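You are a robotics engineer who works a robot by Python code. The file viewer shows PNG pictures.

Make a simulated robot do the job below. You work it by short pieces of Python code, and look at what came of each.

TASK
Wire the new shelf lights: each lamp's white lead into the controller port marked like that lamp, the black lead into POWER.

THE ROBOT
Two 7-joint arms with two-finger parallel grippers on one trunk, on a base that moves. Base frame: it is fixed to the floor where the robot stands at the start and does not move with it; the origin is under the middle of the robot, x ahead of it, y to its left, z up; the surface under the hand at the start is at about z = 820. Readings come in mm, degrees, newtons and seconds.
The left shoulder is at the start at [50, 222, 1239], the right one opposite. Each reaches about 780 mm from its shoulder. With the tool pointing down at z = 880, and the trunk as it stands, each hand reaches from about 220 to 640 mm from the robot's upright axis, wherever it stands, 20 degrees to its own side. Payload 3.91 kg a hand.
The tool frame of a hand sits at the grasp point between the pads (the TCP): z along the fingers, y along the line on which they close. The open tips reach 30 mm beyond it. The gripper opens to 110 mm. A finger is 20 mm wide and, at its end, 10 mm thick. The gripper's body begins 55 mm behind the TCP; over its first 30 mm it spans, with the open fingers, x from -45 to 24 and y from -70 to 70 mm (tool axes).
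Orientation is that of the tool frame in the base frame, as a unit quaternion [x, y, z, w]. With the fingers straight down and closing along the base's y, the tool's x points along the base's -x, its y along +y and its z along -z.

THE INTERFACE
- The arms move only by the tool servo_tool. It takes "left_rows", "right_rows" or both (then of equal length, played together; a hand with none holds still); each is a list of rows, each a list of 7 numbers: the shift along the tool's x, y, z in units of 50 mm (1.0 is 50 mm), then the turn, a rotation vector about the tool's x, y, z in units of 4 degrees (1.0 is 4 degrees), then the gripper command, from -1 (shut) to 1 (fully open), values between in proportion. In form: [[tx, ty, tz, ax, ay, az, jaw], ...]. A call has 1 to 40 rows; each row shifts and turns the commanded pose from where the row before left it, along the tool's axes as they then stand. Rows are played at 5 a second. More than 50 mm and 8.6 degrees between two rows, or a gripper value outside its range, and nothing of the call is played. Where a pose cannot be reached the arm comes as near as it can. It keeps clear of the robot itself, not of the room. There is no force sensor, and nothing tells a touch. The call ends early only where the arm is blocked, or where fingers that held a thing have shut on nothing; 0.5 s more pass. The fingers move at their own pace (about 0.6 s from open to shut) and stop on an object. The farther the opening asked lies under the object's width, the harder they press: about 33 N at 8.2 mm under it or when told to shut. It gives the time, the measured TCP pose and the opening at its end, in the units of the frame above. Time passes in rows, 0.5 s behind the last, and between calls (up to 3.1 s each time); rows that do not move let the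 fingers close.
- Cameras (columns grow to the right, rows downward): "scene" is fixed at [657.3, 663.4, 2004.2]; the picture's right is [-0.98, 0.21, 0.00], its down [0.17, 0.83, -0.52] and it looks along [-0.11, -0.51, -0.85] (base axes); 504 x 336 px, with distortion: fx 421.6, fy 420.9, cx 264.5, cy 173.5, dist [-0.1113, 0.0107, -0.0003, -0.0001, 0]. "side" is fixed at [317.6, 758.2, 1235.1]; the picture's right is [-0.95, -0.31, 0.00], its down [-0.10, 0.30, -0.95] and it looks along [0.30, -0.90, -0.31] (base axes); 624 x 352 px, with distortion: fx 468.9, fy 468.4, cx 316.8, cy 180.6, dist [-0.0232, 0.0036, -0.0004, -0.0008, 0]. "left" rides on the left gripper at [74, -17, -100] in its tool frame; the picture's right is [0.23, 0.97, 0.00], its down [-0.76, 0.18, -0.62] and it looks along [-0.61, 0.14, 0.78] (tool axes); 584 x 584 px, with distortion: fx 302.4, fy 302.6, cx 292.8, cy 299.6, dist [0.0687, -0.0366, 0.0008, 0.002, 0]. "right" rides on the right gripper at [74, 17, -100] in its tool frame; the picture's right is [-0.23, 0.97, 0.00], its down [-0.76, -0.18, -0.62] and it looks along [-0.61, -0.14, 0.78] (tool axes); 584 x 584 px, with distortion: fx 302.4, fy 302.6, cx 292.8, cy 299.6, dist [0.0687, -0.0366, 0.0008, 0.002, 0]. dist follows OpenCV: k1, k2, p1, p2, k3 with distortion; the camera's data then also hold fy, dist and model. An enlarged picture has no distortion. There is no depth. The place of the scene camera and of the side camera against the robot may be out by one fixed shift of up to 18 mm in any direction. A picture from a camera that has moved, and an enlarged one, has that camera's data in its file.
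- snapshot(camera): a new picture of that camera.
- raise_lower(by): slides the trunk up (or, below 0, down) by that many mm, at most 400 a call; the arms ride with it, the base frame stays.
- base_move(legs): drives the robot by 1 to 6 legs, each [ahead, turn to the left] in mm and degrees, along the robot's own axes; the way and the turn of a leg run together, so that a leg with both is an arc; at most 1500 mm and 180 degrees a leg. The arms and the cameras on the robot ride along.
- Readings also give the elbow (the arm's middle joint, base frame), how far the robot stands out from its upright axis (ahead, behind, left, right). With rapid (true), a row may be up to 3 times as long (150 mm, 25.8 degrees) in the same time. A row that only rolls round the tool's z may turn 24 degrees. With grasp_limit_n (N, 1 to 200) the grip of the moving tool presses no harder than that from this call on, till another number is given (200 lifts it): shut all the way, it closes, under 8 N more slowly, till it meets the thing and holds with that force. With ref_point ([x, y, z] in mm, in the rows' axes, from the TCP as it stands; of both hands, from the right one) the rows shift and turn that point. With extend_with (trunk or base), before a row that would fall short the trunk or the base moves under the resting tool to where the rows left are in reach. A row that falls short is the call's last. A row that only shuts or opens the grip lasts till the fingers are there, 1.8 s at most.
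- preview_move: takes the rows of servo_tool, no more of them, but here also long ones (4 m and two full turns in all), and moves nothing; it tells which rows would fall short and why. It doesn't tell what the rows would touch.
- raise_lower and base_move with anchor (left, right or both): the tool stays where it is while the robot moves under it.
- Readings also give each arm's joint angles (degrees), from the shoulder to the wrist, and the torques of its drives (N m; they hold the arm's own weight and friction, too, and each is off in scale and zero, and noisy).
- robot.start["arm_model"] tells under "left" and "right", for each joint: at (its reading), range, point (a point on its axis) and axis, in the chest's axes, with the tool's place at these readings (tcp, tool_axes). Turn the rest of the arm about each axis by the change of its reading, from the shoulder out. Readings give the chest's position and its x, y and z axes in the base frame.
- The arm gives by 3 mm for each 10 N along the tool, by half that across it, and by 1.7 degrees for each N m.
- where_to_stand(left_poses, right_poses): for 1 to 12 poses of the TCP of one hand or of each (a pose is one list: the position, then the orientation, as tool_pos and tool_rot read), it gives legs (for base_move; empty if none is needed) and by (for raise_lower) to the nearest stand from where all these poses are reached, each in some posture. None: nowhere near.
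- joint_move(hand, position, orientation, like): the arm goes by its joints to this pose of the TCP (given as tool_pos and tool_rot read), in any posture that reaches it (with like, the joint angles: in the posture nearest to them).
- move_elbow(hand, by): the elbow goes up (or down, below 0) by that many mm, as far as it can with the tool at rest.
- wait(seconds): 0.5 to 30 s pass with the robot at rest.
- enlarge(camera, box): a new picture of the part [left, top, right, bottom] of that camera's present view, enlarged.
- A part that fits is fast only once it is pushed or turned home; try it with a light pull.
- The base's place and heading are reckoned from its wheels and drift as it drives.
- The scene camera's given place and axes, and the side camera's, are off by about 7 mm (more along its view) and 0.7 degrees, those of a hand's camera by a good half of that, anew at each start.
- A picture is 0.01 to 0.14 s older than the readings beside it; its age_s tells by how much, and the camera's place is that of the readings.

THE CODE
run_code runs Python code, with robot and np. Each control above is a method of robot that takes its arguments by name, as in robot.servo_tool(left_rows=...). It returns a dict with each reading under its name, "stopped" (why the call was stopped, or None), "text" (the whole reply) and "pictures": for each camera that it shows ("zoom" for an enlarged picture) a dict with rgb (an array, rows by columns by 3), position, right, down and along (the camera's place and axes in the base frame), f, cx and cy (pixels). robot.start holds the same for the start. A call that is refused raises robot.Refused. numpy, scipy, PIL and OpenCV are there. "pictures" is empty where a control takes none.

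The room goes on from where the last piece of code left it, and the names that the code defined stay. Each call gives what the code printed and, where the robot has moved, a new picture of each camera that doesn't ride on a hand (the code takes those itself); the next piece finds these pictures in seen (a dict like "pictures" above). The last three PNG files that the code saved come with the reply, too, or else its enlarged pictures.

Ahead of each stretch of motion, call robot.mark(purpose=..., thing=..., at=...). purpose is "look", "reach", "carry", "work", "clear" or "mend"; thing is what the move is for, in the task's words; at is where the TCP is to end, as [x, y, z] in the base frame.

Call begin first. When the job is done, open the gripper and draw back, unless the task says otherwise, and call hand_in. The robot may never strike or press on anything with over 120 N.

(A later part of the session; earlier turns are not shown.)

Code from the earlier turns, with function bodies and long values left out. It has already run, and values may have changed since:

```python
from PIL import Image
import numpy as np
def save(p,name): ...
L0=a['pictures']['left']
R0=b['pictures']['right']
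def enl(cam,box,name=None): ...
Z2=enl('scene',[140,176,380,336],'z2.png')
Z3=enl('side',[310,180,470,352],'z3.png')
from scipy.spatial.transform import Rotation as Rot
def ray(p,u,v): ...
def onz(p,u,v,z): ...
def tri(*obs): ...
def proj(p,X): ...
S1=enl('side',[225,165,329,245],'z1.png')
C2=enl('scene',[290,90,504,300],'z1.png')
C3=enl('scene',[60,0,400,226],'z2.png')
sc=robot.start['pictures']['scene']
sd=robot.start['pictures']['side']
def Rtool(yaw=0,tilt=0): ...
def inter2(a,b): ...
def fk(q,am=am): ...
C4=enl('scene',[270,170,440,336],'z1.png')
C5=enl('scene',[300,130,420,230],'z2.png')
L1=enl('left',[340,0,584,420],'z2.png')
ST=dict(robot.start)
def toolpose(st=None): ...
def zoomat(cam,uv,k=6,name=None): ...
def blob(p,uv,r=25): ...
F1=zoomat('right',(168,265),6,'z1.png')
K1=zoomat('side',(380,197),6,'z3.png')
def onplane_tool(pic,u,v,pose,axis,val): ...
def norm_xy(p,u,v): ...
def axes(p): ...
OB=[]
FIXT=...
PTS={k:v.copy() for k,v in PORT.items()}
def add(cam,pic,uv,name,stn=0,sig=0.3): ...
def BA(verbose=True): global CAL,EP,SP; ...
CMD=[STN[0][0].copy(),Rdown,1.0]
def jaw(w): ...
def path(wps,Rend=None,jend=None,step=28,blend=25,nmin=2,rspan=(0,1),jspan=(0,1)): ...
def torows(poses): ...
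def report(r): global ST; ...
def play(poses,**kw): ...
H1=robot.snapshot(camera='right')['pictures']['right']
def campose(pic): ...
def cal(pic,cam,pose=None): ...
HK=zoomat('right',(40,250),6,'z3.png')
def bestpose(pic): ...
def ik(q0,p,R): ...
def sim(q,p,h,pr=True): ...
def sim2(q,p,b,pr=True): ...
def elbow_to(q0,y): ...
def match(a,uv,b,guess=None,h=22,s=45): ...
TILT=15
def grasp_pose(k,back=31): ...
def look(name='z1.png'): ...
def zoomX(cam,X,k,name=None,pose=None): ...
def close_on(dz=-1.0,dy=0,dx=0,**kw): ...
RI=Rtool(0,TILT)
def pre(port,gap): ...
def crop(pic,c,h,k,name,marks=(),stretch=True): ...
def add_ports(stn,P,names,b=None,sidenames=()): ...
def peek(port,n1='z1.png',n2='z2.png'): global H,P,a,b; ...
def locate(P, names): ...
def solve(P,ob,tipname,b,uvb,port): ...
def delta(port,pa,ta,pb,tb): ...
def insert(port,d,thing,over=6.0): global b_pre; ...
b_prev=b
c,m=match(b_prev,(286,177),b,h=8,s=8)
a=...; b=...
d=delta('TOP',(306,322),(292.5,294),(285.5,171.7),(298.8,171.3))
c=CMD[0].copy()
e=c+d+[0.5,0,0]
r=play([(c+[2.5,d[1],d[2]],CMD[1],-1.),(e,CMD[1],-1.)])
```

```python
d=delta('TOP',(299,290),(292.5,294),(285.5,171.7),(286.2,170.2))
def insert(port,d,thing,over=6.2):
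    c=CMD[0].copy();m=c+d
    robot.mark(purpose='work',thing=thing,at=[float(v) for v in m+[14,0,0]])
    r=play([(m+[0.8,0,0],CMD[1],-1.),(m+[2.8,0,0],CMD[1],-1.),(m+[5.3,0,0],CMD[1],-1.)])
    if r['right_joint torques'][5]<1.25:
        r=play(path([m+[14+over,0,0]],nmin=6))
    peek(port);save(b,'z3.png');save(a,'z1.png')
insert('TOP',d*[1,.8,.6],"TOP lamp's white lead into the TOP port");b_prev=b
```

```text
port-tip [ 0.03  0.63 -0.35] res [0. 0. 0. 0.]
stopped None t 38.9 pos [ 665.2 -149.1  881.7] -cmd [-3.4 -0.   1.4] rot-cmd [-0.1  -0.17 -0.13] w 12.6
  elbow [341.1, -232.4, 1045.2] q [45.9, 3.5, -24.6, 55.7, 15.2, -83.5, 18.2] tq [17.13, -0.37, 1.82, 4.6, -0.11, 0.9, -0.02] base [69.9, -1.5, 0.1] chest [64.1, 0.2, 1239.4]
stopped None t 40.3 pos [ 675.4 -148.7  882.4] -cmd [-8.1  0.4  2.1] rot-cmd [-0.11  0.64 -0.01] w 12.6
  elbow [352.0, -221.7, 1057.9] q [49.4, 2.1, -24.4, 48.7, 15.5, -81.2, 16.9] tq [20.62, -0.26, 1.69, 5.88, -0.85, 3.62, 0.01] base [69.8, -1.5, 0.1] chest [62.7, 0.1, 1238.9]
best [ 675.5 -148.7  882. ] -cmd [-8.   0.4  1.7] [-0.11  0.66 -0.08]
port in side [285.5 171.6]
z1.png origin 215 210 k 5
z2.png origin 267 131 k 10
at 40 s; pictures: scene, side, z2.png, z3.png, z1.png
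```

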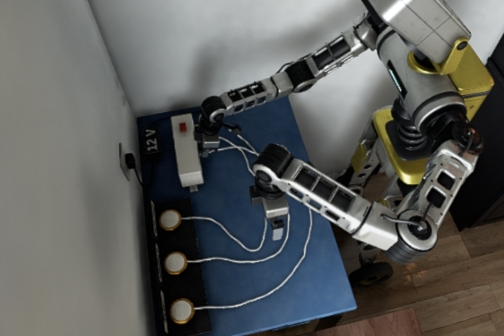

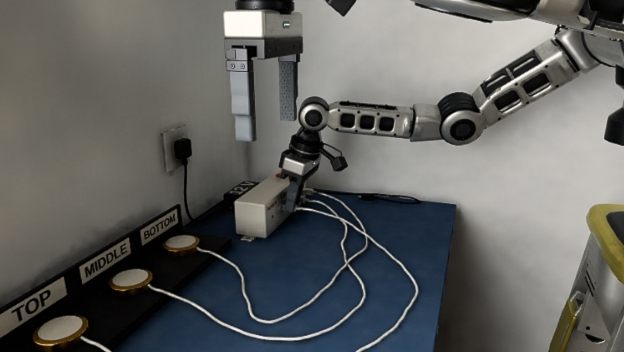

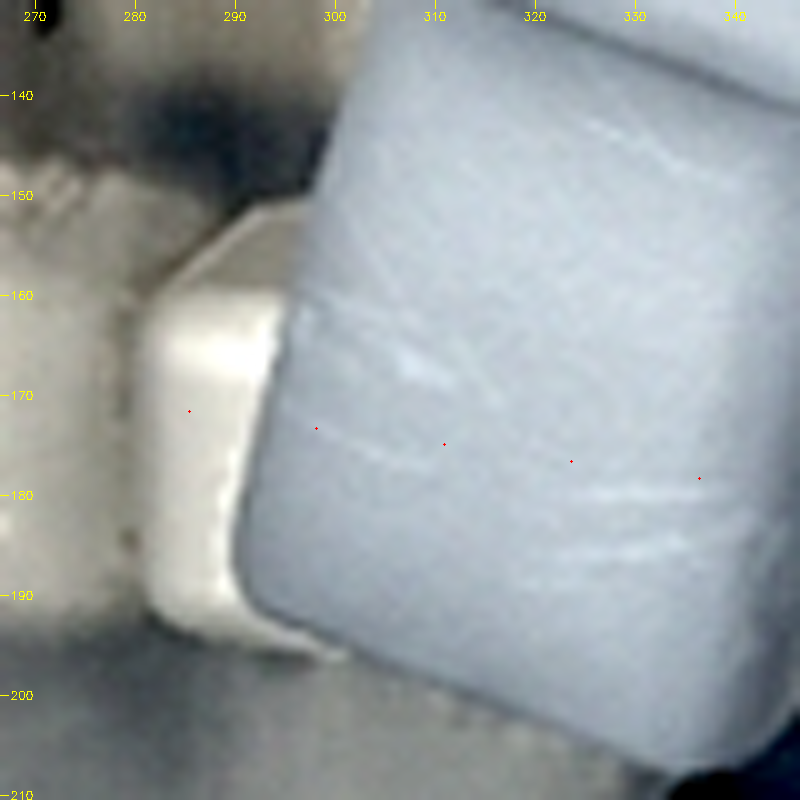

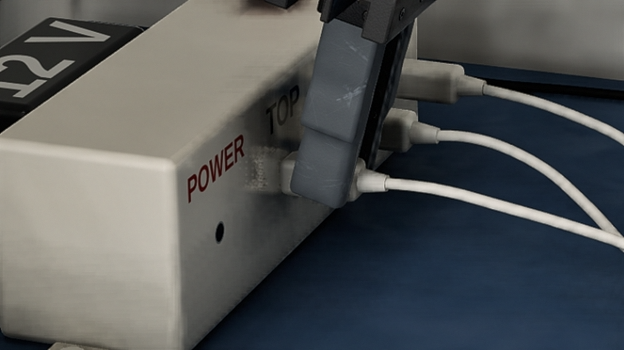

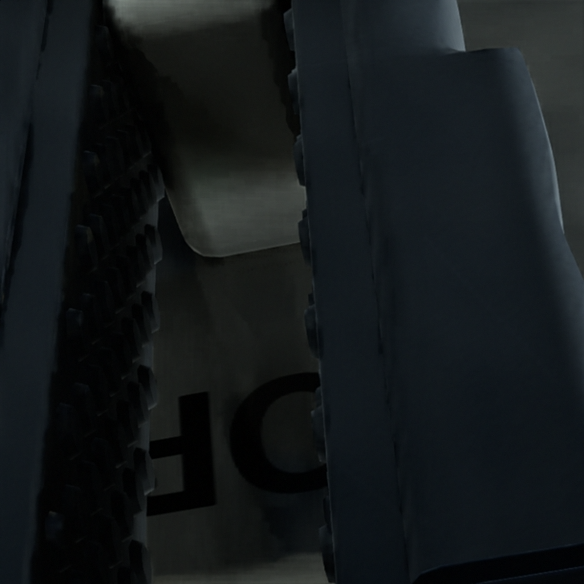

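```python
robot.mark(purpose='work',thing="TOP lamp's white lead: light pull",at=[float(v) for v in CMD[0]-[9.6,0,0]])
r=play(path([CMD[0]+[-9.6,0,0]],nmin=4))
peek('TOP');print(match(b_prev,(285,176),b,h=8,s=8))
print('wall',inter2(ray(cal(C3,'scene'),48,0),ray(cal(sd,'side'),243,90)),inter2(ray(cal(C3,'scene'),115,160),ray(cal(S1,'side'),186,40)),onz(cal(C2,'scene'),170,135,0))
ch=np.array([65,0,1239.])
def simpath(q,Ts,R):
    last=fk(q)[0]+ch
    for T in Ts:
        T=np.array(T,float)
        for f in np.linspace(0,1,8)[1:]: q=ik(q,last+(T-last)*f-ch,R)
        last=T;print(T.round(),q.round(1),(fk(q)[2][3]+ch).round())
    return q
g,R,yaw=grasp_pose('C');simpath([46.4,8.7,-22.5,54.5,18.8,-81.7,12.7],[g+[0,0,48],g],R)
g,R,yaw=grasp_pose('K',27);print('K',g,yaw);simpath(ST['right_joint angles'],[g+[0,0,48],g],R)
for y in (-205,-185,-165):
    qd=elbow_to(ST['right_joint angles'],y);print('tuck',qd.round(),(fk(qd)[2][3]+ch).round(1),(fk(ST['right_joint angles'])[2][3]+ch).round(1));simpath(qd,[g],R)
SK=zoomX('side',PTS['tipK']-[25,0,0],6,'z1.png');cs=cal(SK,'side')
for n in ('tipK','rearK'): print(n,proj(cs,PTS[n]).round(1))
CK=zoomX('scene',PTS['tipK']+[30,50,0],2.5,'z3.png')
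```

```text
stopped None t 41.4 pos [ 674.9 -149.2  882.3] -cmd [ 1.  -0.1  2. ] rot-cmd [ 0.1  -0.63  0.13] w 12.6
  elbow [349.7, -227.1, 1051.2] q [47.4, 2.9, -24.4, 52.7, 15.1, -81.5, 17.5] tq [14.19, -0.72, 0.84, 4.42, 0.19, -1.31, 0.09] base [70.1, -1.5, 0.1] chest [66.2, 0.7, 1238.8]
best [ 675.5 -149.4  881.4] -cmd [ 1.6 -0.3  1.2] [ 0.08 -0.59  0.04]
port in side [285.5 171.6]
z1.png origin 215 210 k 5
z2.png origin 267 131 k 10
(array([284.9286568 , 178.68659827]), 0.9806050658226013)
wall [ 899.9808099  -369.2044404  1331.42295906] [ 902.45631554 -382.43287475  881.1761768 ] [  59.38289462 -444.78325093    0.        ]
[ 500. -245.  902.] [  14.1   25.6  -14.3  109.5   26.7 -100.1   14.7] [ 200. -346.  981.]
[ 500. -245.  854.] [ 10.7  24.8 -15.9 103.7  24.2 -91.5  13.2] [ 185. -342.  975.]
K [ 544.70946115 -343.70038518  853.86296022] 5.206493254095745
[ 545. -344.  902.] [ 19.7  31.6  -6.7  93.8  33.3 -94.3   2.8] [ 220. -376. 1006.]
[ 545. -344.  854.] [ 17.2  29.9  -8.   88.1  31.3 -86.5   0.9] [ 211. -368.  997.]
tuck [ 46.  -2. -13.  53.   4. -82.  12.] [ 341. -205. 1045.] [ 346.5 -229.  1050.9]
[ 545. -344.  854.] [ 16.7  20.    2.8  88.1  21.2 -91.   -8.3] [ 214. -325.  977.]
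tuck [ 45.  -7.  -3.  53.  -4. -82.   7.] [ 337.8 -185.  1044.2] [ 346.5 -229.  1050.9]
[ 545. -344.  854.] [ 17.7  11.9  11.2  88.1  12.4 -93.4 -16.3] [ 222. -287.  968.]
tuck [ 45. -11.   6.  53. -13. -82.   2.] [ 335.8 -165.  1046.8] [ 346.5 -229.  1050.9]
[ 545. -344.  854.] [ 19.8   4.2  19.4  88.1   3.6 -94.6 -24.5] [ 233. -251.  967.]
tipK [251.5 166.6]
rearK [366.9 176.4]
at 41 s; pictures: scene, side, z2.png, z1.png, z3.png
```

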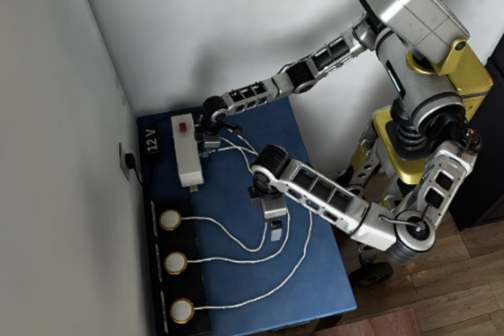

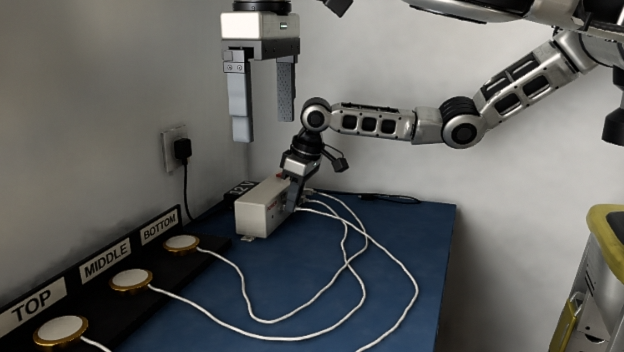

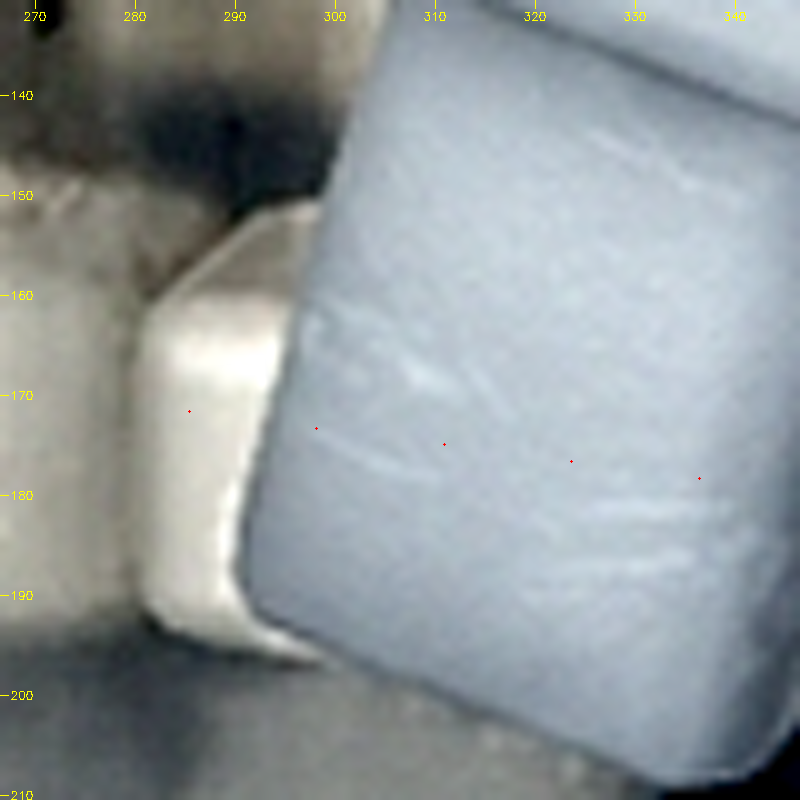

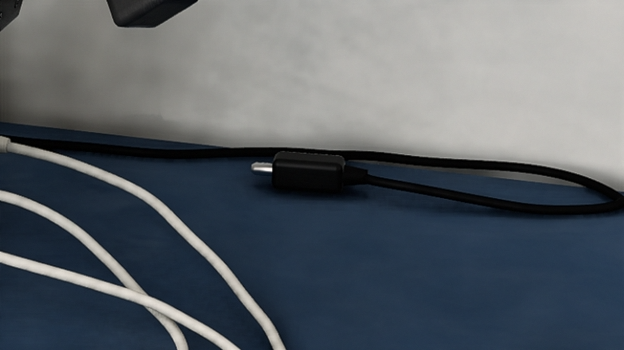

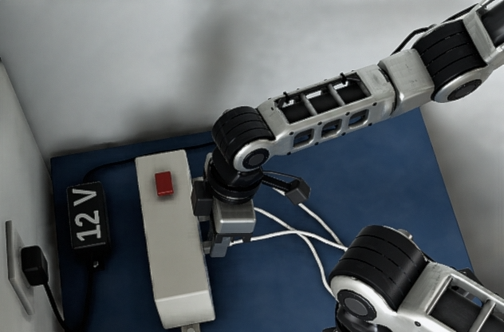

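```python
W1=zoomat('scene',(365,190),3.5,'z1.png');W2=zoomat('scene',(135,150),3.5,'z2.png');W3=zoomat('side',(215,165),3.5,'z3.png')
```

```text
at 41 s; pictures: z1.png, z2.png, z3.png
```

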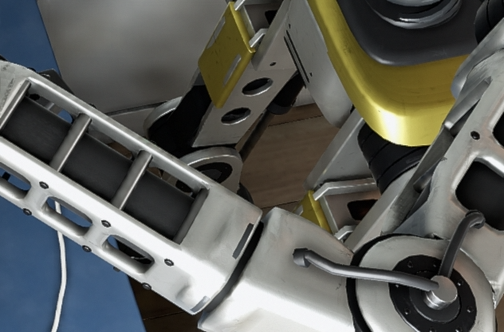

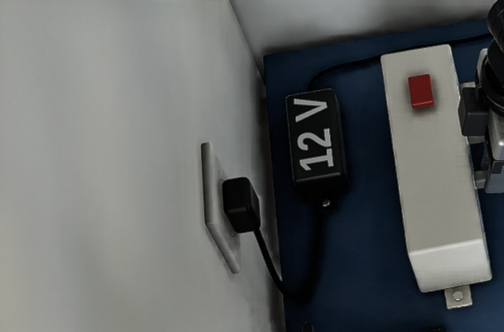

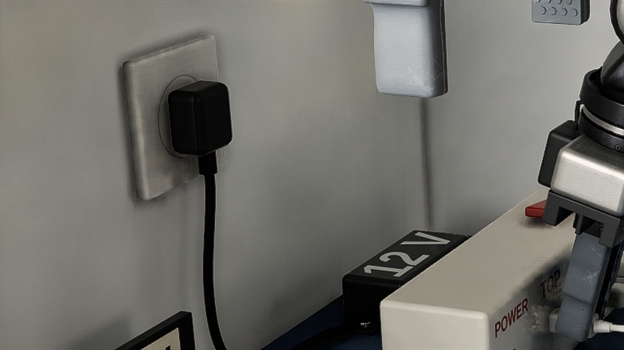

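```python
OB_keep=list(OB);PTS_keep={k:v.copy() for k,v in PTS.items()};CAL_keep,EP_keep,SP_keep=CAL,EP,SP
for n,ua,ub in (('o1',(202,143),(211,34)),('o2',(204,222),(122,65)),('o3',(233,273),(138,197))):
    PTS[n]=tri((W2,*ua),(W3,*ub))[0];add('scene',W2,ua,n,0,1.5);add('side',W3,ub,n,0,1.5)
PTS['screw']=np.array([730,-45,825.]);add('scene',W2,(458,296),'screw',0,.7);add('side',S1,(184,313),'screw',0,.5)
PTS['tc1']=np.array([340,-390,820.]);add('scene',sc,(286,91.5),'tc1',0,2);add('side',Z3,(446,49),'tc1',0,1.5)
PTS['tc2']=np.array([340,430,820.]);add('scene',C4,(251,267),'tc2',0,1.5);add('left',L1,(446,52),'tc2',0,1.5)
PTS['lampB']=np.array([800,40,850.]);add('scene',Z2,(69,87),'lampB',0,1);add('side',sd,(180.5,241.5),'lampB',0,1.5);add('left',L0,(150,320),'lampB',0,1.5)
PTS['lampT']=np.array([800,330,850.]);add('scene',Z2,(91,276),'lampT',0,1);add('side',sd,(60,328),'lampT',0,1.5);add('left',L0,(305,345),'lampT',0,1.5)
BA()
cS=cal(W1,'scene');print('floor line',onz(cS,100,113,0),onz(cS,150,104,0))
print('corner',inter2(ray(cal(W2,'scene'),250,52),ray(cal(W3,'side'),428,180)),inter2(ray(cal(C3,'scene'),48,0),ray(cal(sd,'side'),243,90)))
o,dd=ray(cal(W3,'side'),428,180);xw=np.mean([PTS[n][0] for n in ('o2','o3')]);print(xw,o+dd*(xw-o[0])/dd[0])
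OB=OB_keep;PTS=PTS_keep;CAL,EP,SP=CAL_keep,EP_keep,SP_keep
```

```text
right [-7.27 -1.88  2.25  0.16  0.14 -0.15]
side [  9.56 -24.51   1.17  -0.36  -0.26  -0.41]
left [ 0.22 -0.79 -3.29  0.31  0.29 -0.2 ]
scene [ -0.1  -13.34  -3.55  -0.36   0.41   0.67]
epoch [ 0.25 -0.32  0.05  0.03 -0.03 -0.09]
POWER [699.7 -90.1 855.4]
TOP [ 699.6 -149.7  855.4]
MIDDLE [ 699.4 -204.4  855.3]
BOTTOM [ 699.7 -259.5  855.3]
tipA [550.8 -19.9 827.3]
tipB [ 594.  -153.6  827.4]
tipC [ 538.  -240.3  827.7]
tipK [ 578.6 -340.5  827.6]
rearB [ 540.2 -153.1  827.6]
rearC [ 485.  -246.8  828. ]
rearA [498.2 -13.1 827.7]
rearK [ 530.1 -345.   827.7]
T:B [-30.3  -0.   35.7]
T:Br [21.   0.5 21. ]
o1 [ 911.4 -117.8 1028.2]
o2 [ 914.9  -37.  1026.5]
o3 [913.  -35.3 947.6]
screw [734.7 -42.7 825. ]
tc1 [ 342.5 -380.9  821.3]
tc2 [344.1 430.7 817.4]
lampB [819.2  63.1 849.5]
lampT [819.4 342.9 848.7]
rms 0.36 []
floor line [  83.0079268  -456.01335423    0.        ] [  -2.2666735  -454.61714133    0.        ]
corner [ 917.40938904 -412.63958675  794.69584655] [ 899.30307253 -367.61178389 1333.1165808 ]
913.9396642485856 [ 913.93966425 -405.90097028  852.49604923]
at 41 s; pictures: none, as the robot has not moved
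```

```python
crop(W1,(130,120),50,8,'z1.png');crop(C5,(375,120),50,8,'z2.png')
for uv in ((35,388),(575,303)): print(onplane_tool(cal(R0,'right',SP[0]),*uv,SP[0],2,-55).round(1),onplane_tool(cal(R0,'right',SP[0]),*uv,SP[0],0,24).round(1))
W4=zoomat('side',(250,175),6);im=np.asarray(W4['rgb']).astype(float);Image.fromarray((np.clip(im/140,0,1)**.8*255).astype('uint8')).save('z3.png')
for y in (-380,-410,-455): print(y,[proj(cal(C5,'scene'),[x,y,0]).round() for x in (-250,-300,-350)])
```

```text
z1.png origin 80 70 k 8
z2.png origin 325 70 k 8
[ 21.9 -55.1 -55. ] [ 24.  -51.9 -57. ]
[ 21.9  55.7 -55. ] [ 24.   53.7 -57. ]
-380 [array([325., 150.]), array([353., 144.]), array([380., 139.])]
-410 [array([319., 135.]), array([346., 130.]), array([374., 124.])]
-455 [array([309., 114.]), array([337., 108.]), array([364., 103.])]
at 41 s; pictures: z1.png, z2.png, z3.png
```

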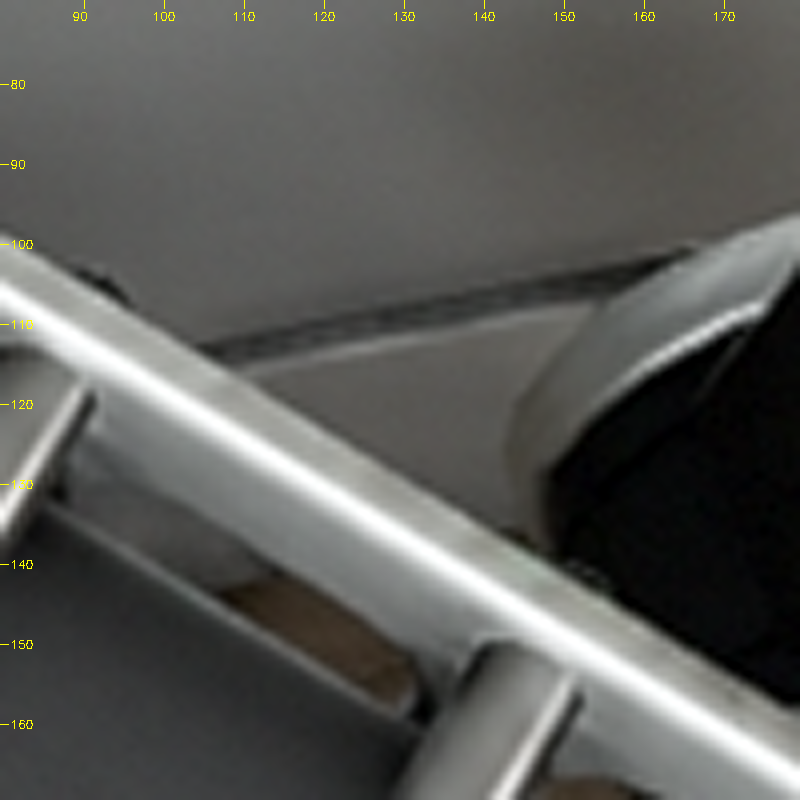

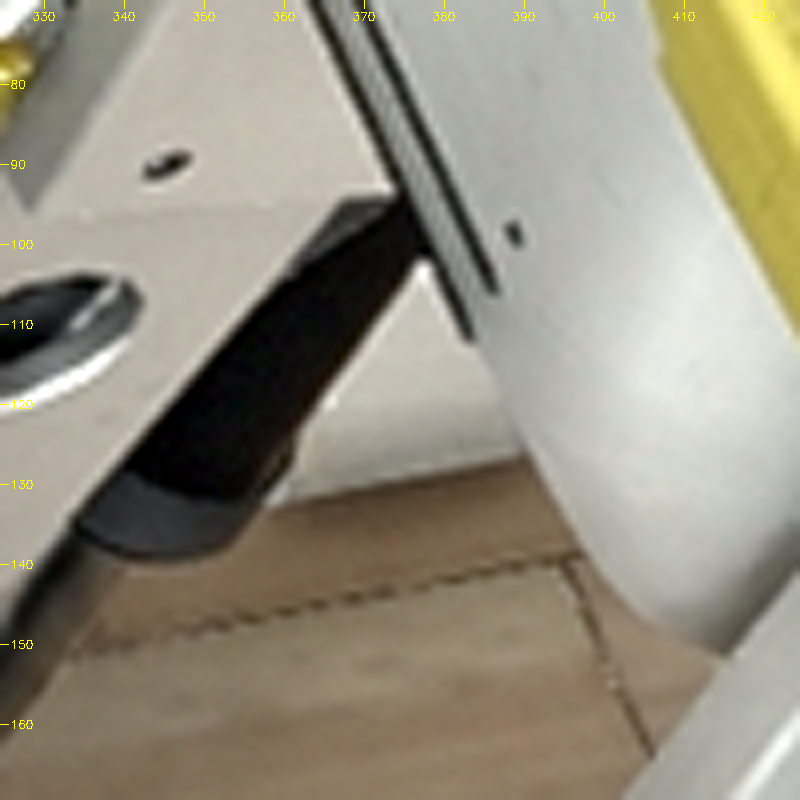

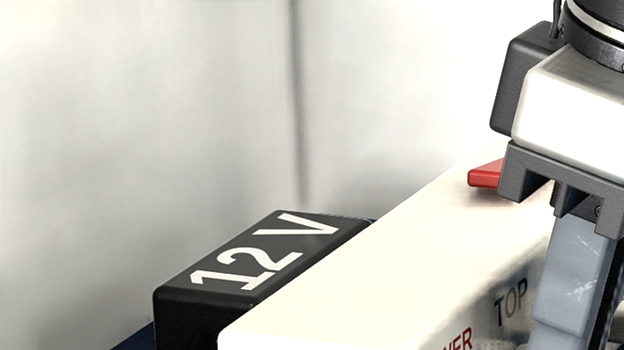

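```python
cH=cal(H1,'right',SP[1])
print('return strand',[onz(cH,*uv,822.3).round() for uv in ((3,277),(50,310),(85,338),(120,368))],[onz(cal(R0,'right',SP[0]),*uv,822.3).round() for uv in ((52,80),(55,140),(100,200),(140,255),(195,310),(218,352))])
print('floor',onz(cal(C5,'scene'),375,129,0),onz(cal(W1,'scene'),111,141.5,0))
robot.mark(purpose='clear',thing="TOP lamp's white lead",at=[float(v) for v in CMD[0]+[2,0,0]])
r=play([(CMD[0]+[2,0,0],CMD[1],jaw(32))])
robot.mark(purpose='reach',thing="black lead (elbow in, clear of the wall)",at=[float(v) for v in CMD[0]])
r=robot.move_elbow(hand='right',by=-15);report(r);print(r['stands out'],r['text'].splitlines()[-1])
RK=Rot.from_euler('x',-3.5,degrees=True)*Rtool(1.5,TILT);print(RK.apply([0,0,-100]))
simpath(ST['right_joint angles'],[[545,-330,900],[545,-342,854]],RK)
```

```text
return strand [array([ 575., -377.,  822.]), array([ 611., -365.,  822.]), array([ 645., -358.,  822.]), array([ 688., -352.,  822.])] [array([ 425., -365.,  822.]), array([ 460., -390.,  822.]), array([ 511., -385.,  822.]), array([ 570., -380.,  822.]), array([ 652., -357.,  822.]), array([ 728., -358.,  822.])]
floor [-3.48622517e+02 -4.00769119e+02 -2.27373675e-13] [  81.64241363 -402.20490792    0.        ]
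stopped None t 42.0 pos [ 675.2 -149.3  880.9] -cmd [-0.7 -0.2  0.6] rot-cmd [-0.34 -0.06 -0.04] w 31.9
  elbow [347.9, -226.9, 1052.3] q [48.0, 2.6, -24.6, 51.5, 14.9, -81.6, 17.5] tq [16.83, -1.54, 1.46, 4.8, 0.04, 0.08, 0.03] base [69.9, -1.5, 0.1] chest [65.4, 0.2, 1238.6]
stopped None t 42.7 pos [ 675.6 -149.7  881.4] -cmd [-0.3 -0.6  1.1] rot-cmd [-0.34 -0.17 -0.04] w 31.9
  elbow [348.3, -223.6, 1051.0] q [47.7, 1.8, -22.7, 51.5, 13.3, -81.9, 16.5] tq [16.76, -1.27, 1.22, 4.66, 0.04, 0.19, 0.02] base [69.9, -1.5, 0.1] chest [65.1, 1.0, 1238.4]
[638.0, 293.0, 482.0, 293.0] chest axes: [[1.0, -0.0005, 0.0], [0.0005, 1.0, 0.0], [0.0, 0.0, 1.0]]
[-25.87303543   5.22059051  96.45377894]
[ 545. -330.  900.] [ 19.8  28.3  -8.3  95.6  25.8 -96.3   7.3] [ 223. -361.  998.]
[ 545. -342.  854.] [ 17.2  27.9  -8.5  89.3  24.9 -87.9   5. ] [ 212. -359.  992.]
at 43 s; pictures: scene, side
```

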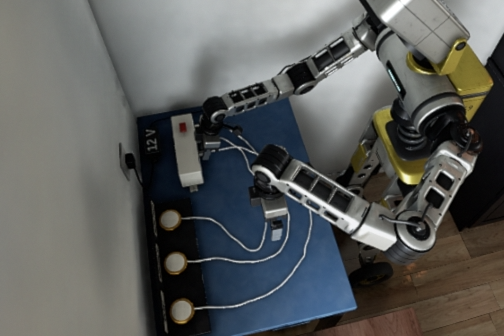

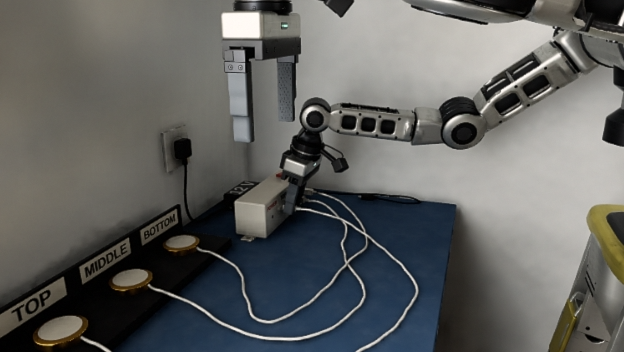

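```python
up=CMD[0]+[-22,-2,36]
q_up=simpath(ST['right_joint angles'],[up],RI)
hov=np.array([552,-318,902.])
q_h=simpath(q_up,[hov],RK);q_t=elbow_to(q_h,-265);print(q_t.round(1))
for f in np.linspace(0,1,9):
    t,M,Pp=fk(q_up+(q_t-q_up)*f);print((t+ch).round(),(t+ch+M[:,2]*30).round(),(Pp[3]+ch).round())
simpath(q_t,[[545,-341,854]],RK);simpath(q_t,[[600,-200,910],[660,-90,882],[690,-90,882]],RI)
cK=cal(HK,'right',SP[1]);cD=cal(F1,'right',SP[0])
print('K body front',onz(cal(K1,'side'),201,178,827.3),'rear',onz(cal(K1,'side'),270,182,827.3),PTS['tipK'],PTS['rearK'])
```

```text
[ 654. -151.  916.] [ 44.2   4.1 -22.   65.6  14.  -91.7  18.1] [ 336. -236. 1039.]
[ 552. -318.  902.] [ 21.5  26.6  -9.5  94.8  24.4 -97.    8. ] [ 232. -352.  997.]
[  21.4    7.7    8.8   94.8    3.7 -101.8  -11.2]
[ 654. -151.  916.] [ 662. -151.  887.] [ 336. -236. 1039.]
[ 646. -165.  914.] [ 654. -165.  885.] [ 326. -240. 1029.]
[ 637. -182.  912.] [ 645. -181.  883.] [ 315. -243. 1019.]
[ 627. -201.  910.] [ 635. -200.  881.] [ 304. -247. 1009.]
[ 616. -221.  908.] [ 624. -221.  879.] [ 292. -251. 1001.]
[ 603. -244.  906.] [ 611. -244.  877.] [ 280. -254.  993.]
[ 588. -268.  904.] [ 596. -268.  875.] [ 267. -258.  985.]
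[ 571. -293.  903.] [ 579. -293.  874.] [ 254. -261.  978.]
[ 552. -318.  902.] [ 560. -320.  873.] [ 241. -265.  972.]
[ 545. -341.  854.] [ 17.6   9.1  11.1  89.4   5.5 -93.1 -13.6] [ 222. -273.  965.]
[ 600. -200.  910.] [ 30.   -3.7   0.   84.6  -3.7 -99.6   0.3] [ 281. -203.  992.]
[660. -90. 882.] [ 43.8 -13.3  -5.   53.1  -9.2 -83.5  12. ] [ 330. -152. 1044.]
[690. -90. 882.] [ 53.5 -13.   -3.6  36.   -8.1 -75.9  12.9] [ 360. -154. 1083.]
K body front [ 567.62022694 -334.65360956  827.3       ] rear [ 539.61701493 -339.52761066  827.3       ] [ 578.68622012 -340.60437541  827.54811498] [ 530.16099919 -345.02606137  827.62461574]
at 43 s; pictures: none, as the robot has not moved
```

```python
robot.mark(purpose='clear',thing="TOP lamp's white lead",at=[float(v) for v in up])
r=play(path([CMD[0]+[-7,0,22],up],step=30,blend=12))
robot.mark(purpose='reach',thing="black lead",at=[float(v) for v in hov])
r=robot.joint_move(hand='right',position=[float(v) for v in hov],orientation=[float(v) for v in RK.as_quat()],like=[float(v) for v in q_t])
CMD[0]=hov+EP[0];CMD[1]=RK;report(r);print(r['stands out'])
H,P=look('z1.png')
a=zoomX('right',(PTS['tipK']+PTS['rearK'])/2,3.5,'z2.png',P)
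print(proj(cal(a,'right',P),PTS['tipK']),proj(cal(a,'right',P),PTS['rearK']))
CK=zoomX('scene',hov+[0,0,50],3,'z3.png')
```

```text
stopped None t 43.6 pos [ 652.  -151.9  916.4] -cmd [-1.9 -0.8  0.1] rot-cmd [-0.34 -0.17 -0.04] w 31.9
  elbow [333.6, -235.4, 1033.6] q [43.7, 4.3, -22.1, 66.5, 13.7, -92.1, 18.2] tq [15.65, -0.71, 1.52, 4.67, 0.12, 0.11, 0.03] base [69.9, -1.5, 0.1] chest [65.1, 1.0, 1238.4]
stopped None t 45.1 pos [ 552.1 -318.5  902. ] -cmd [-0.2 -0.2 -0. ] rot-cmd [ 0.16 -0.1   0.14] w 31.9
  elbow [241.6, -266.7, 971.4] q [21.2, 8.2, 8.4, 94.9, 4.6, -101.7, -10.8] tq [11.99, 2.47, 0.22, 4.8, 0.01, 0.16, 0.1] base [69.9, -1.5, 0.1] chest [65.2, 1.0, 1238.9]
[537.0, 293.0, 482.0, 372.0]
best [ 552.4 -318.4  901.5] -cmd [ 0.2 -0.1 -0.6] [ 0.2  -0.13  0.09]
[345.05338036 406.08046213] [223.373881 136.544738]
at 45 s; pictures: scene, side, z1.png, z2.png, z3.png
```

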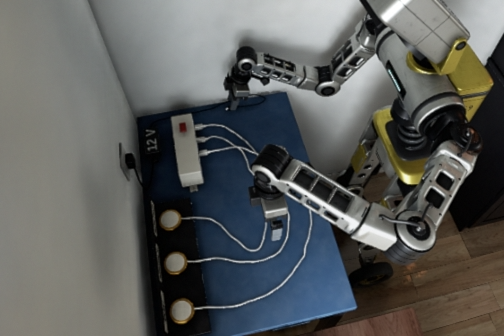

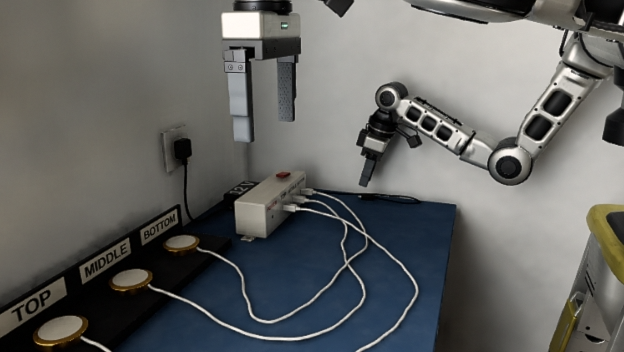

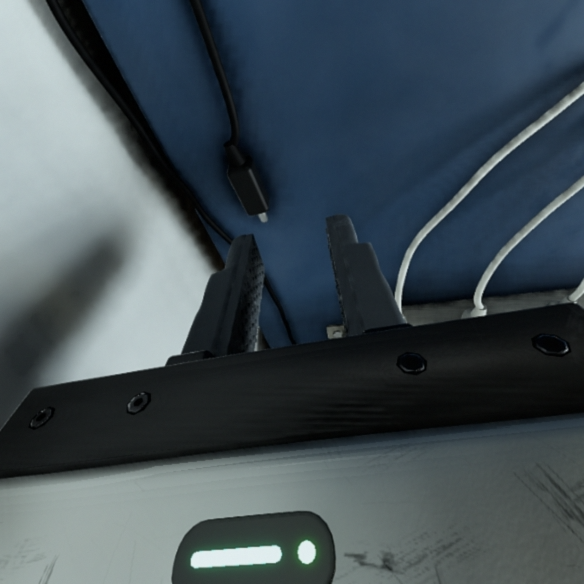

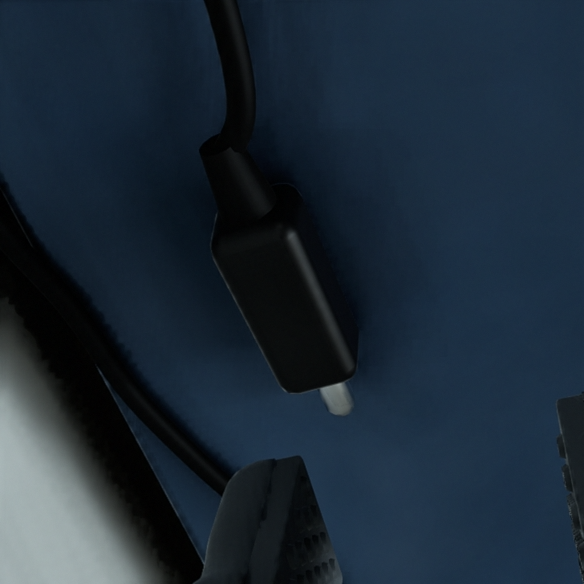

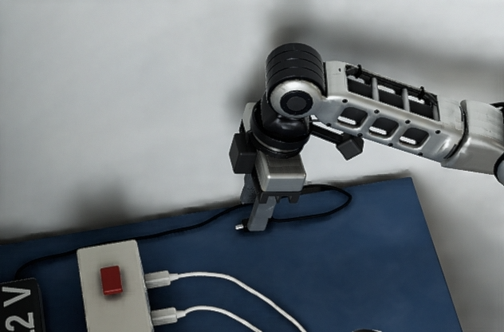

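```python
t,rr=PTS['tipK'],PTS['rearK'];dK=t-rr;dK[2]=0;dK/=np.linalg.norm(dK);G=t-27.5*dK+[0,-0.3,0];G[2]=827.9
g=G-RK.apply([0,0,27.5]);print(g)
robot.mark(purpose='reach',thing="black lead",at=[float(v) for v in g])
r=play(path([g+[0,0,28],g],jend=jaw(28),step=22,blend=14))
print(r['stands out'])
H,P=look(None);G=P[0]+P[1].apply([0,0,27.5])
a=zoomX('right',G,3,None,P);b=zoomX('side',G,6,'z2.png')
Image.fromarray((np.clip(np.asarray(a['rgb'])/110,0,1)**.7*255).astype('uint8')).save('z1.png')
print(proj(cal(a,'right',P),PTS['tipK']),proj(cal(a,'right',P),PTS['rearK']),P[1].inv().apply(PTS['tipK']-P[0]),P[1].inv().apply(PTS['rearK']-P[0]))
```

```text
[ 544.18459705 -341.96421267  854.42478921]
stopped None t 46.6 pos [ 542.3 -340.2  855.1] -cmd [-1.9  1.8  0.7] rot-cmd [0.03 0.13 0.24] w 28.6
  elbow [221.5, -276.2, 966.1] q [17.3, 9.8, 10.4, 89.9, 6.3, -93.6, -13.1] tq [10.65, 2.78, 0.17, 5.64, 0.06, 0.22, 0.08] base [69.9, -1.5, 0.1] chest [65.2, 1.0, 1238.9]
[537.0, 293.0, 482.0, 395.0]
best [ 542.6 -340.5  854.5] -cmd [-1.6  1.5  0.1] [0.03 0.21 0.21]
[330.11445407 402.74968415] [244.10034936 187.65372922] [-28.03537348   0.45070286  35.28589284] [19.03471163 -2.50676185 23.04192634]
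at 47 s; pictures: scene, side, z2.png, z1.png
```

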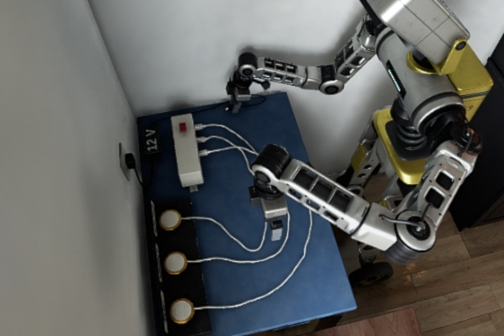

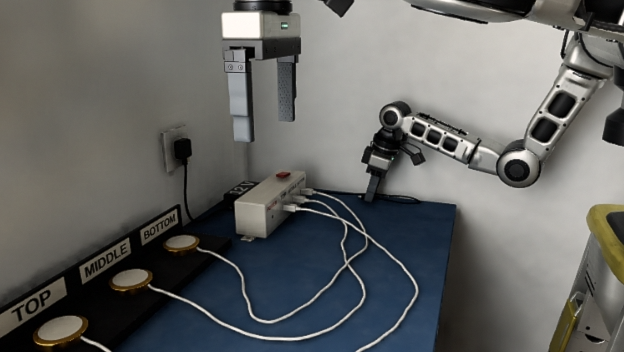

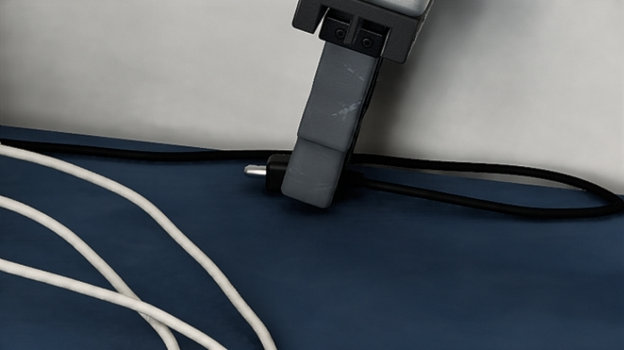

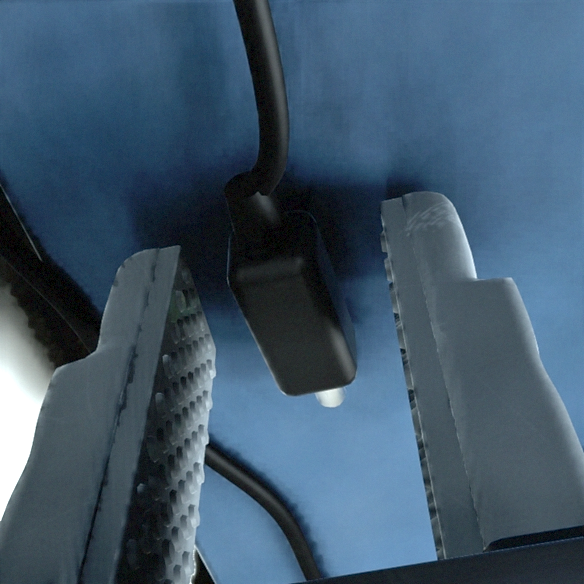

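```python
r=close_on(-0.7,-1.0,0.4)
if 9<r['right_width']<17:
    TIP=np.array([-27.8,0,34.6])
    e=pre('POWER',4)+[0,-0.3,-0.6]
    robot.mark(purpose='carry',thing="black lead",at=[float(v) for v in e])
    r=play(path([CMD[0]+[0,8,40],[575,-150,897],e+[-42,0,3],e],RI,step=34,blend=32,rspan=(.2,.8)))
    peek('POWER');save(H,'z3.png')
```

```text
stopped None t 47.3 pos [ 544.4 -342.   854.8] -cmd [-0.2  1.   1.1] rot-cmd [0.03 0.13 0.24] w 13.0
  elbow [223.2, -278.5, 964.9] q [17.5, 9.9, 10.5, 89.6, 6.5, -93.4, -13.2] tq [10.74, 3.47, 0.83, 4.22, -0.06, 0.33, -0.03] base [69.9, -1.5, 0.1] chest [64.9, 1.2, 1238.9]
stopped None t 50.8 pos [660.4 -91.1 881.5] -cmd [ 0.5 -0.7  0.4] rot-cmd [ 0.1  -0.17  0.13] w 13.0
  elbow [330.5, -161.5, 1043.2] q [44.0, -11.4, -8.8, 53.1, -5.5, -83.4, 13.7] tq [15.44, -3.52, -0.42, 5.59, 0.07, 0.25, 0.03] base [69.9, -1.5, 0.1] chest [64.4, 0.1, 1238.8]
best [660.7 -91.2 881. ] -cmd [ 0.8 -0.8 -0.1] [ 0.08 -0.15  0.17]
port in side [285.4 171.9]
z1.png origin 215 210 k 5
z2.png origin 267 131 k 10
at 51 s; pictures: scene, side, z1.png, z2.png, z3.png
```

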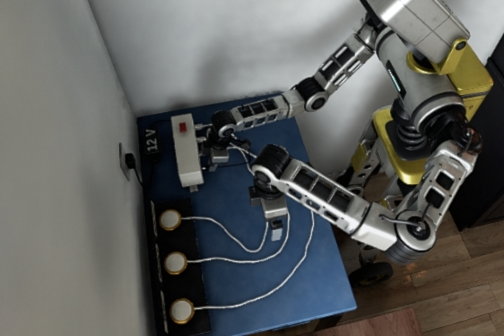

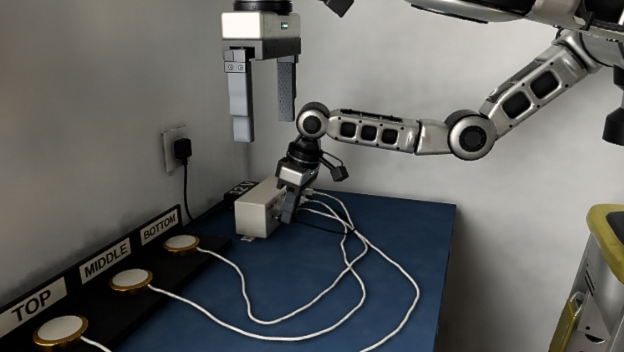

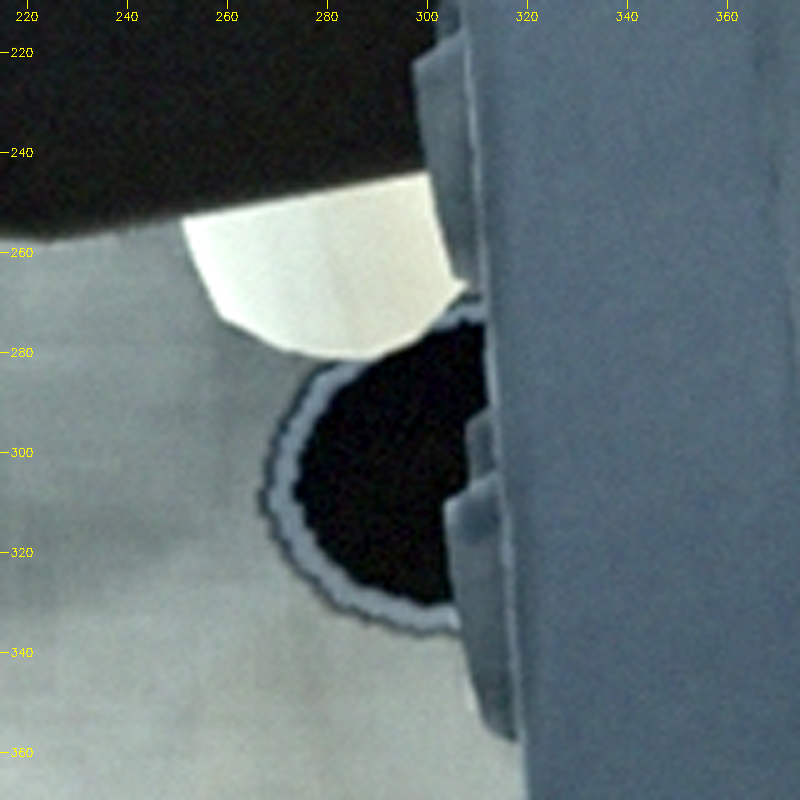

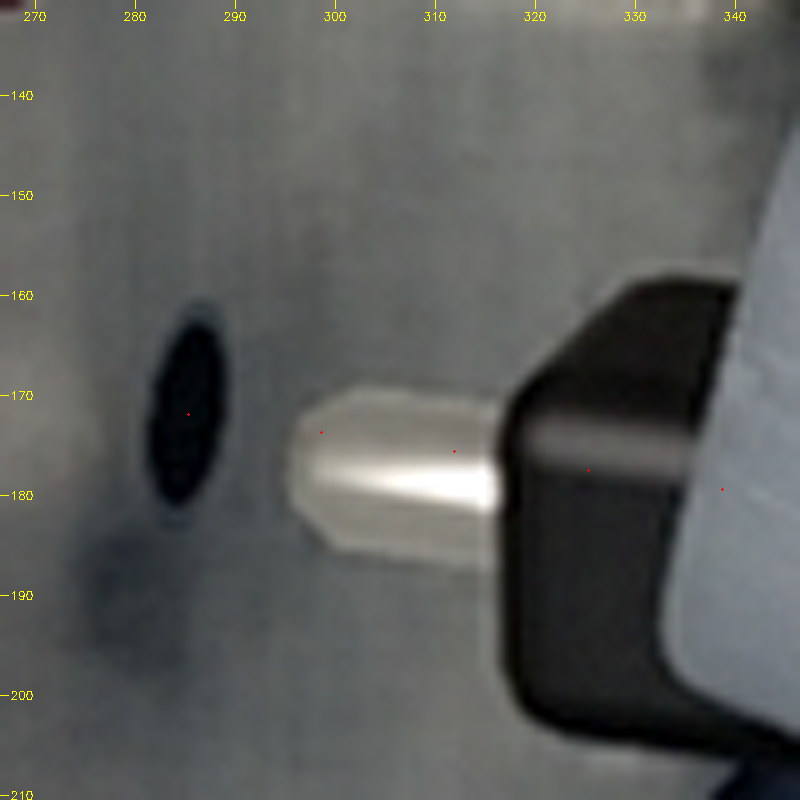

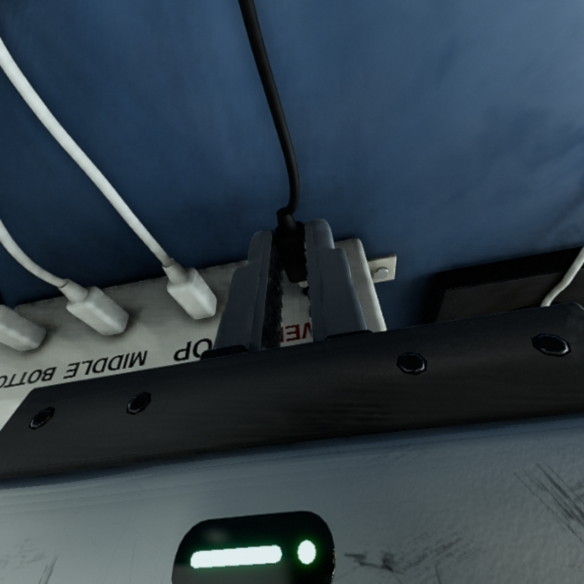

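```python
d=delta('POWER',(308.5,303),(287,266.5),(285.3,171.9),(296,176.8))
c=CMD[0].copy();e=c+d-[0.2,0,0]
robot.mark(purpose='work',thing="black lead into POWER",at=[float(v) for v in e+[9.5,0,0]])
r=play([(c+[1.2,d[1],d[2]],CMD[1],-1.),(e,CMD[1],-1.)])
peek('POWER')
```

```text
port-tip [3.46 1.2  1.84] res [0. 0. 0. 0.]
stopped None t 51.4 pos [662.4 -89.2 883.3] -cmd [-0.8 -0.   0.3] rot-cmd [ 0.1  -0.17  0.13] w 13.0
  elbow [336.2, -158.7, 1046.6] q [44.8, -11.5, -8.7, 52.0, -5.4, -83.1, 13.8] tq [16.24, -3.45, -0.46, 5.0, 0.1, 0.21, 0.05] base [69.9, -1.5, 0.1] chest [64.5, 0.1, 1238.8]
best [663.  -88.9 882.9] -cmd [-0.1  0.3 -0.1] [ 0.09 -0.17  0.18]
port in side [285.4 171.9]
z1.png origin 215 210 k 5
z2.png origin 267 131 k 10
at 51 s; pictures: scene, side, z1.png, z2.png
```

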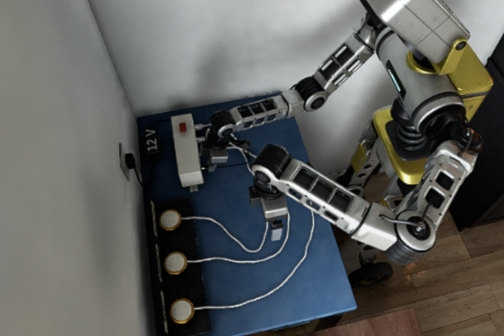

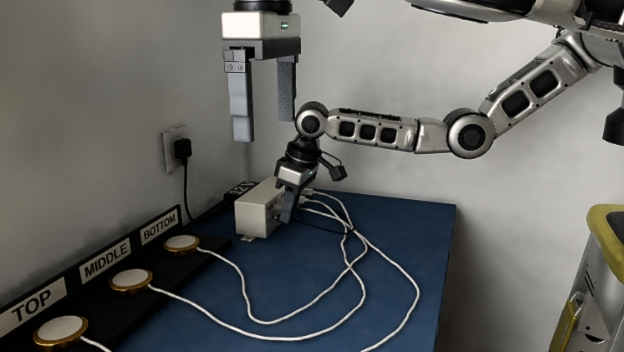

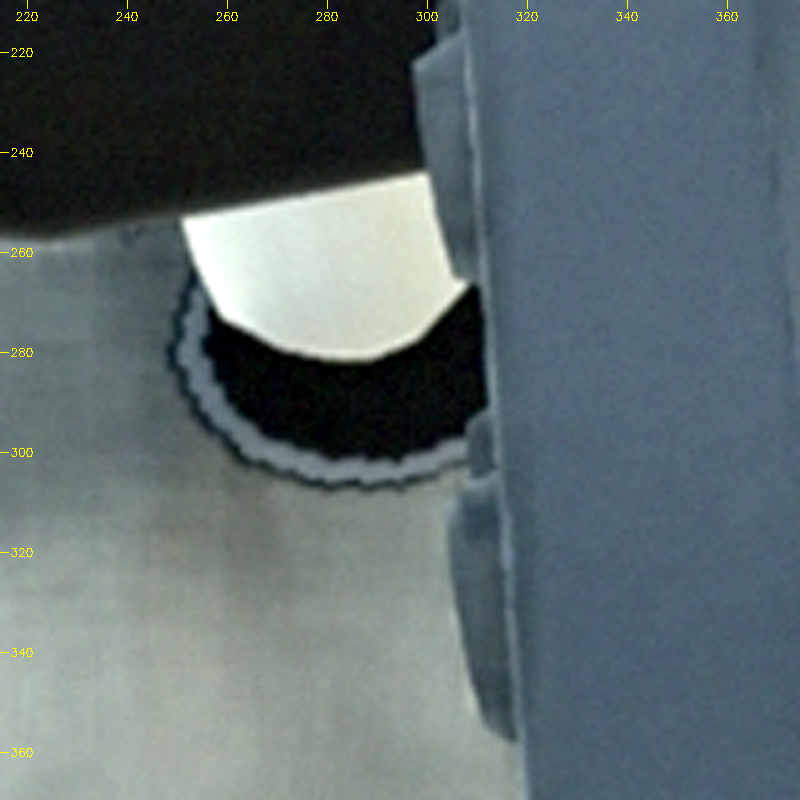

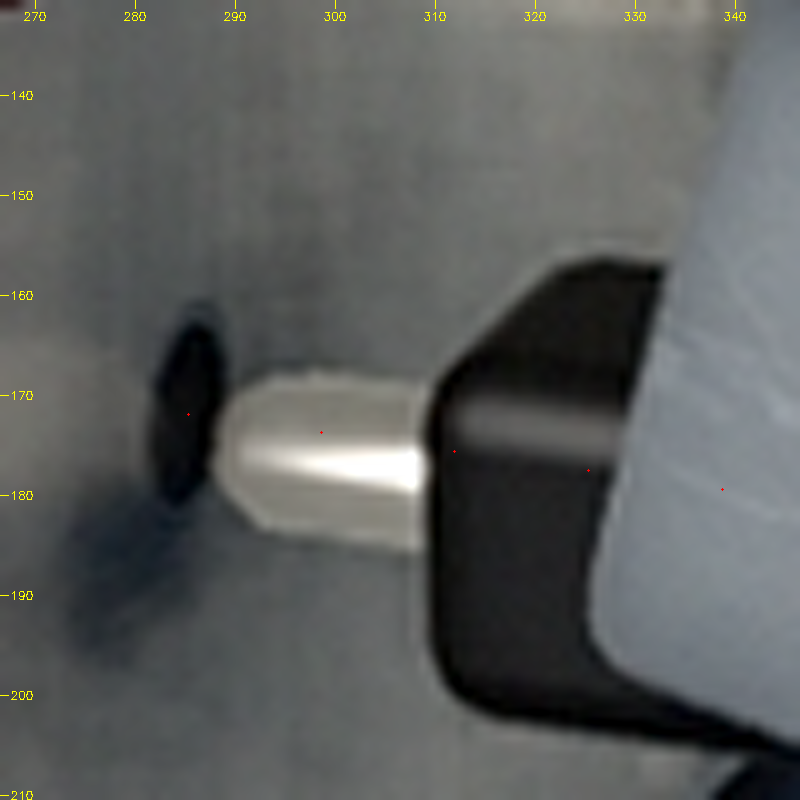

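```python
d=delta('POWER',(290.5,274.5),(287,266.5),(285.3,171.9),(289,174.9))
c=CMD[0].copy();m=c+[1.2,0.1,0.85]
r=play([(c+[0.6,0.1,0.85],CMD[1],-1.),(m+[2.0,0,0],CMD[1],-1.),(m+[5.0,0,0],CMD[1],-1.)])
if r['right_joint torques'][5]<1.25:
    r=play(path([m+[10+6.2,0,0]],nmin=5))
peek('POWER');save(b,'z3.png');b_prev=b
```

```text
port-tip [1.14 0.11 0.74] res [-0.3 -2.9 -1.3 -1.8]
stopped None t 52.5 pos [668.2 -89.4 882.5] -cmd [-1.2 -0.3 -1.3] rot-cmd [-0.21  0.07 -0.14] w 13.0
  elbow [341.0, -157.6, 1053.3] q [46.7, -11.7, -8.5, 48.8, -5.4, -82.2, 14.1] tq [17.66, -3.56, -0.61, 5.99, 0.0, 1.49, 0.05] base [69.9, -1.5, 0.1] chest [65.1, -0.1, 1238.8]
best [667.7 -89.1 882.5] -cmd [-1.7 -0.  -1.3] [-0.13  0.13 -0.07]
port in side [285.4 171.9]
z1.png origin 215 210 k 5
z2.png origin 267 131 k 10
at 52 s; pictures: scene, side, z1.png, z2.png, z3.png
```

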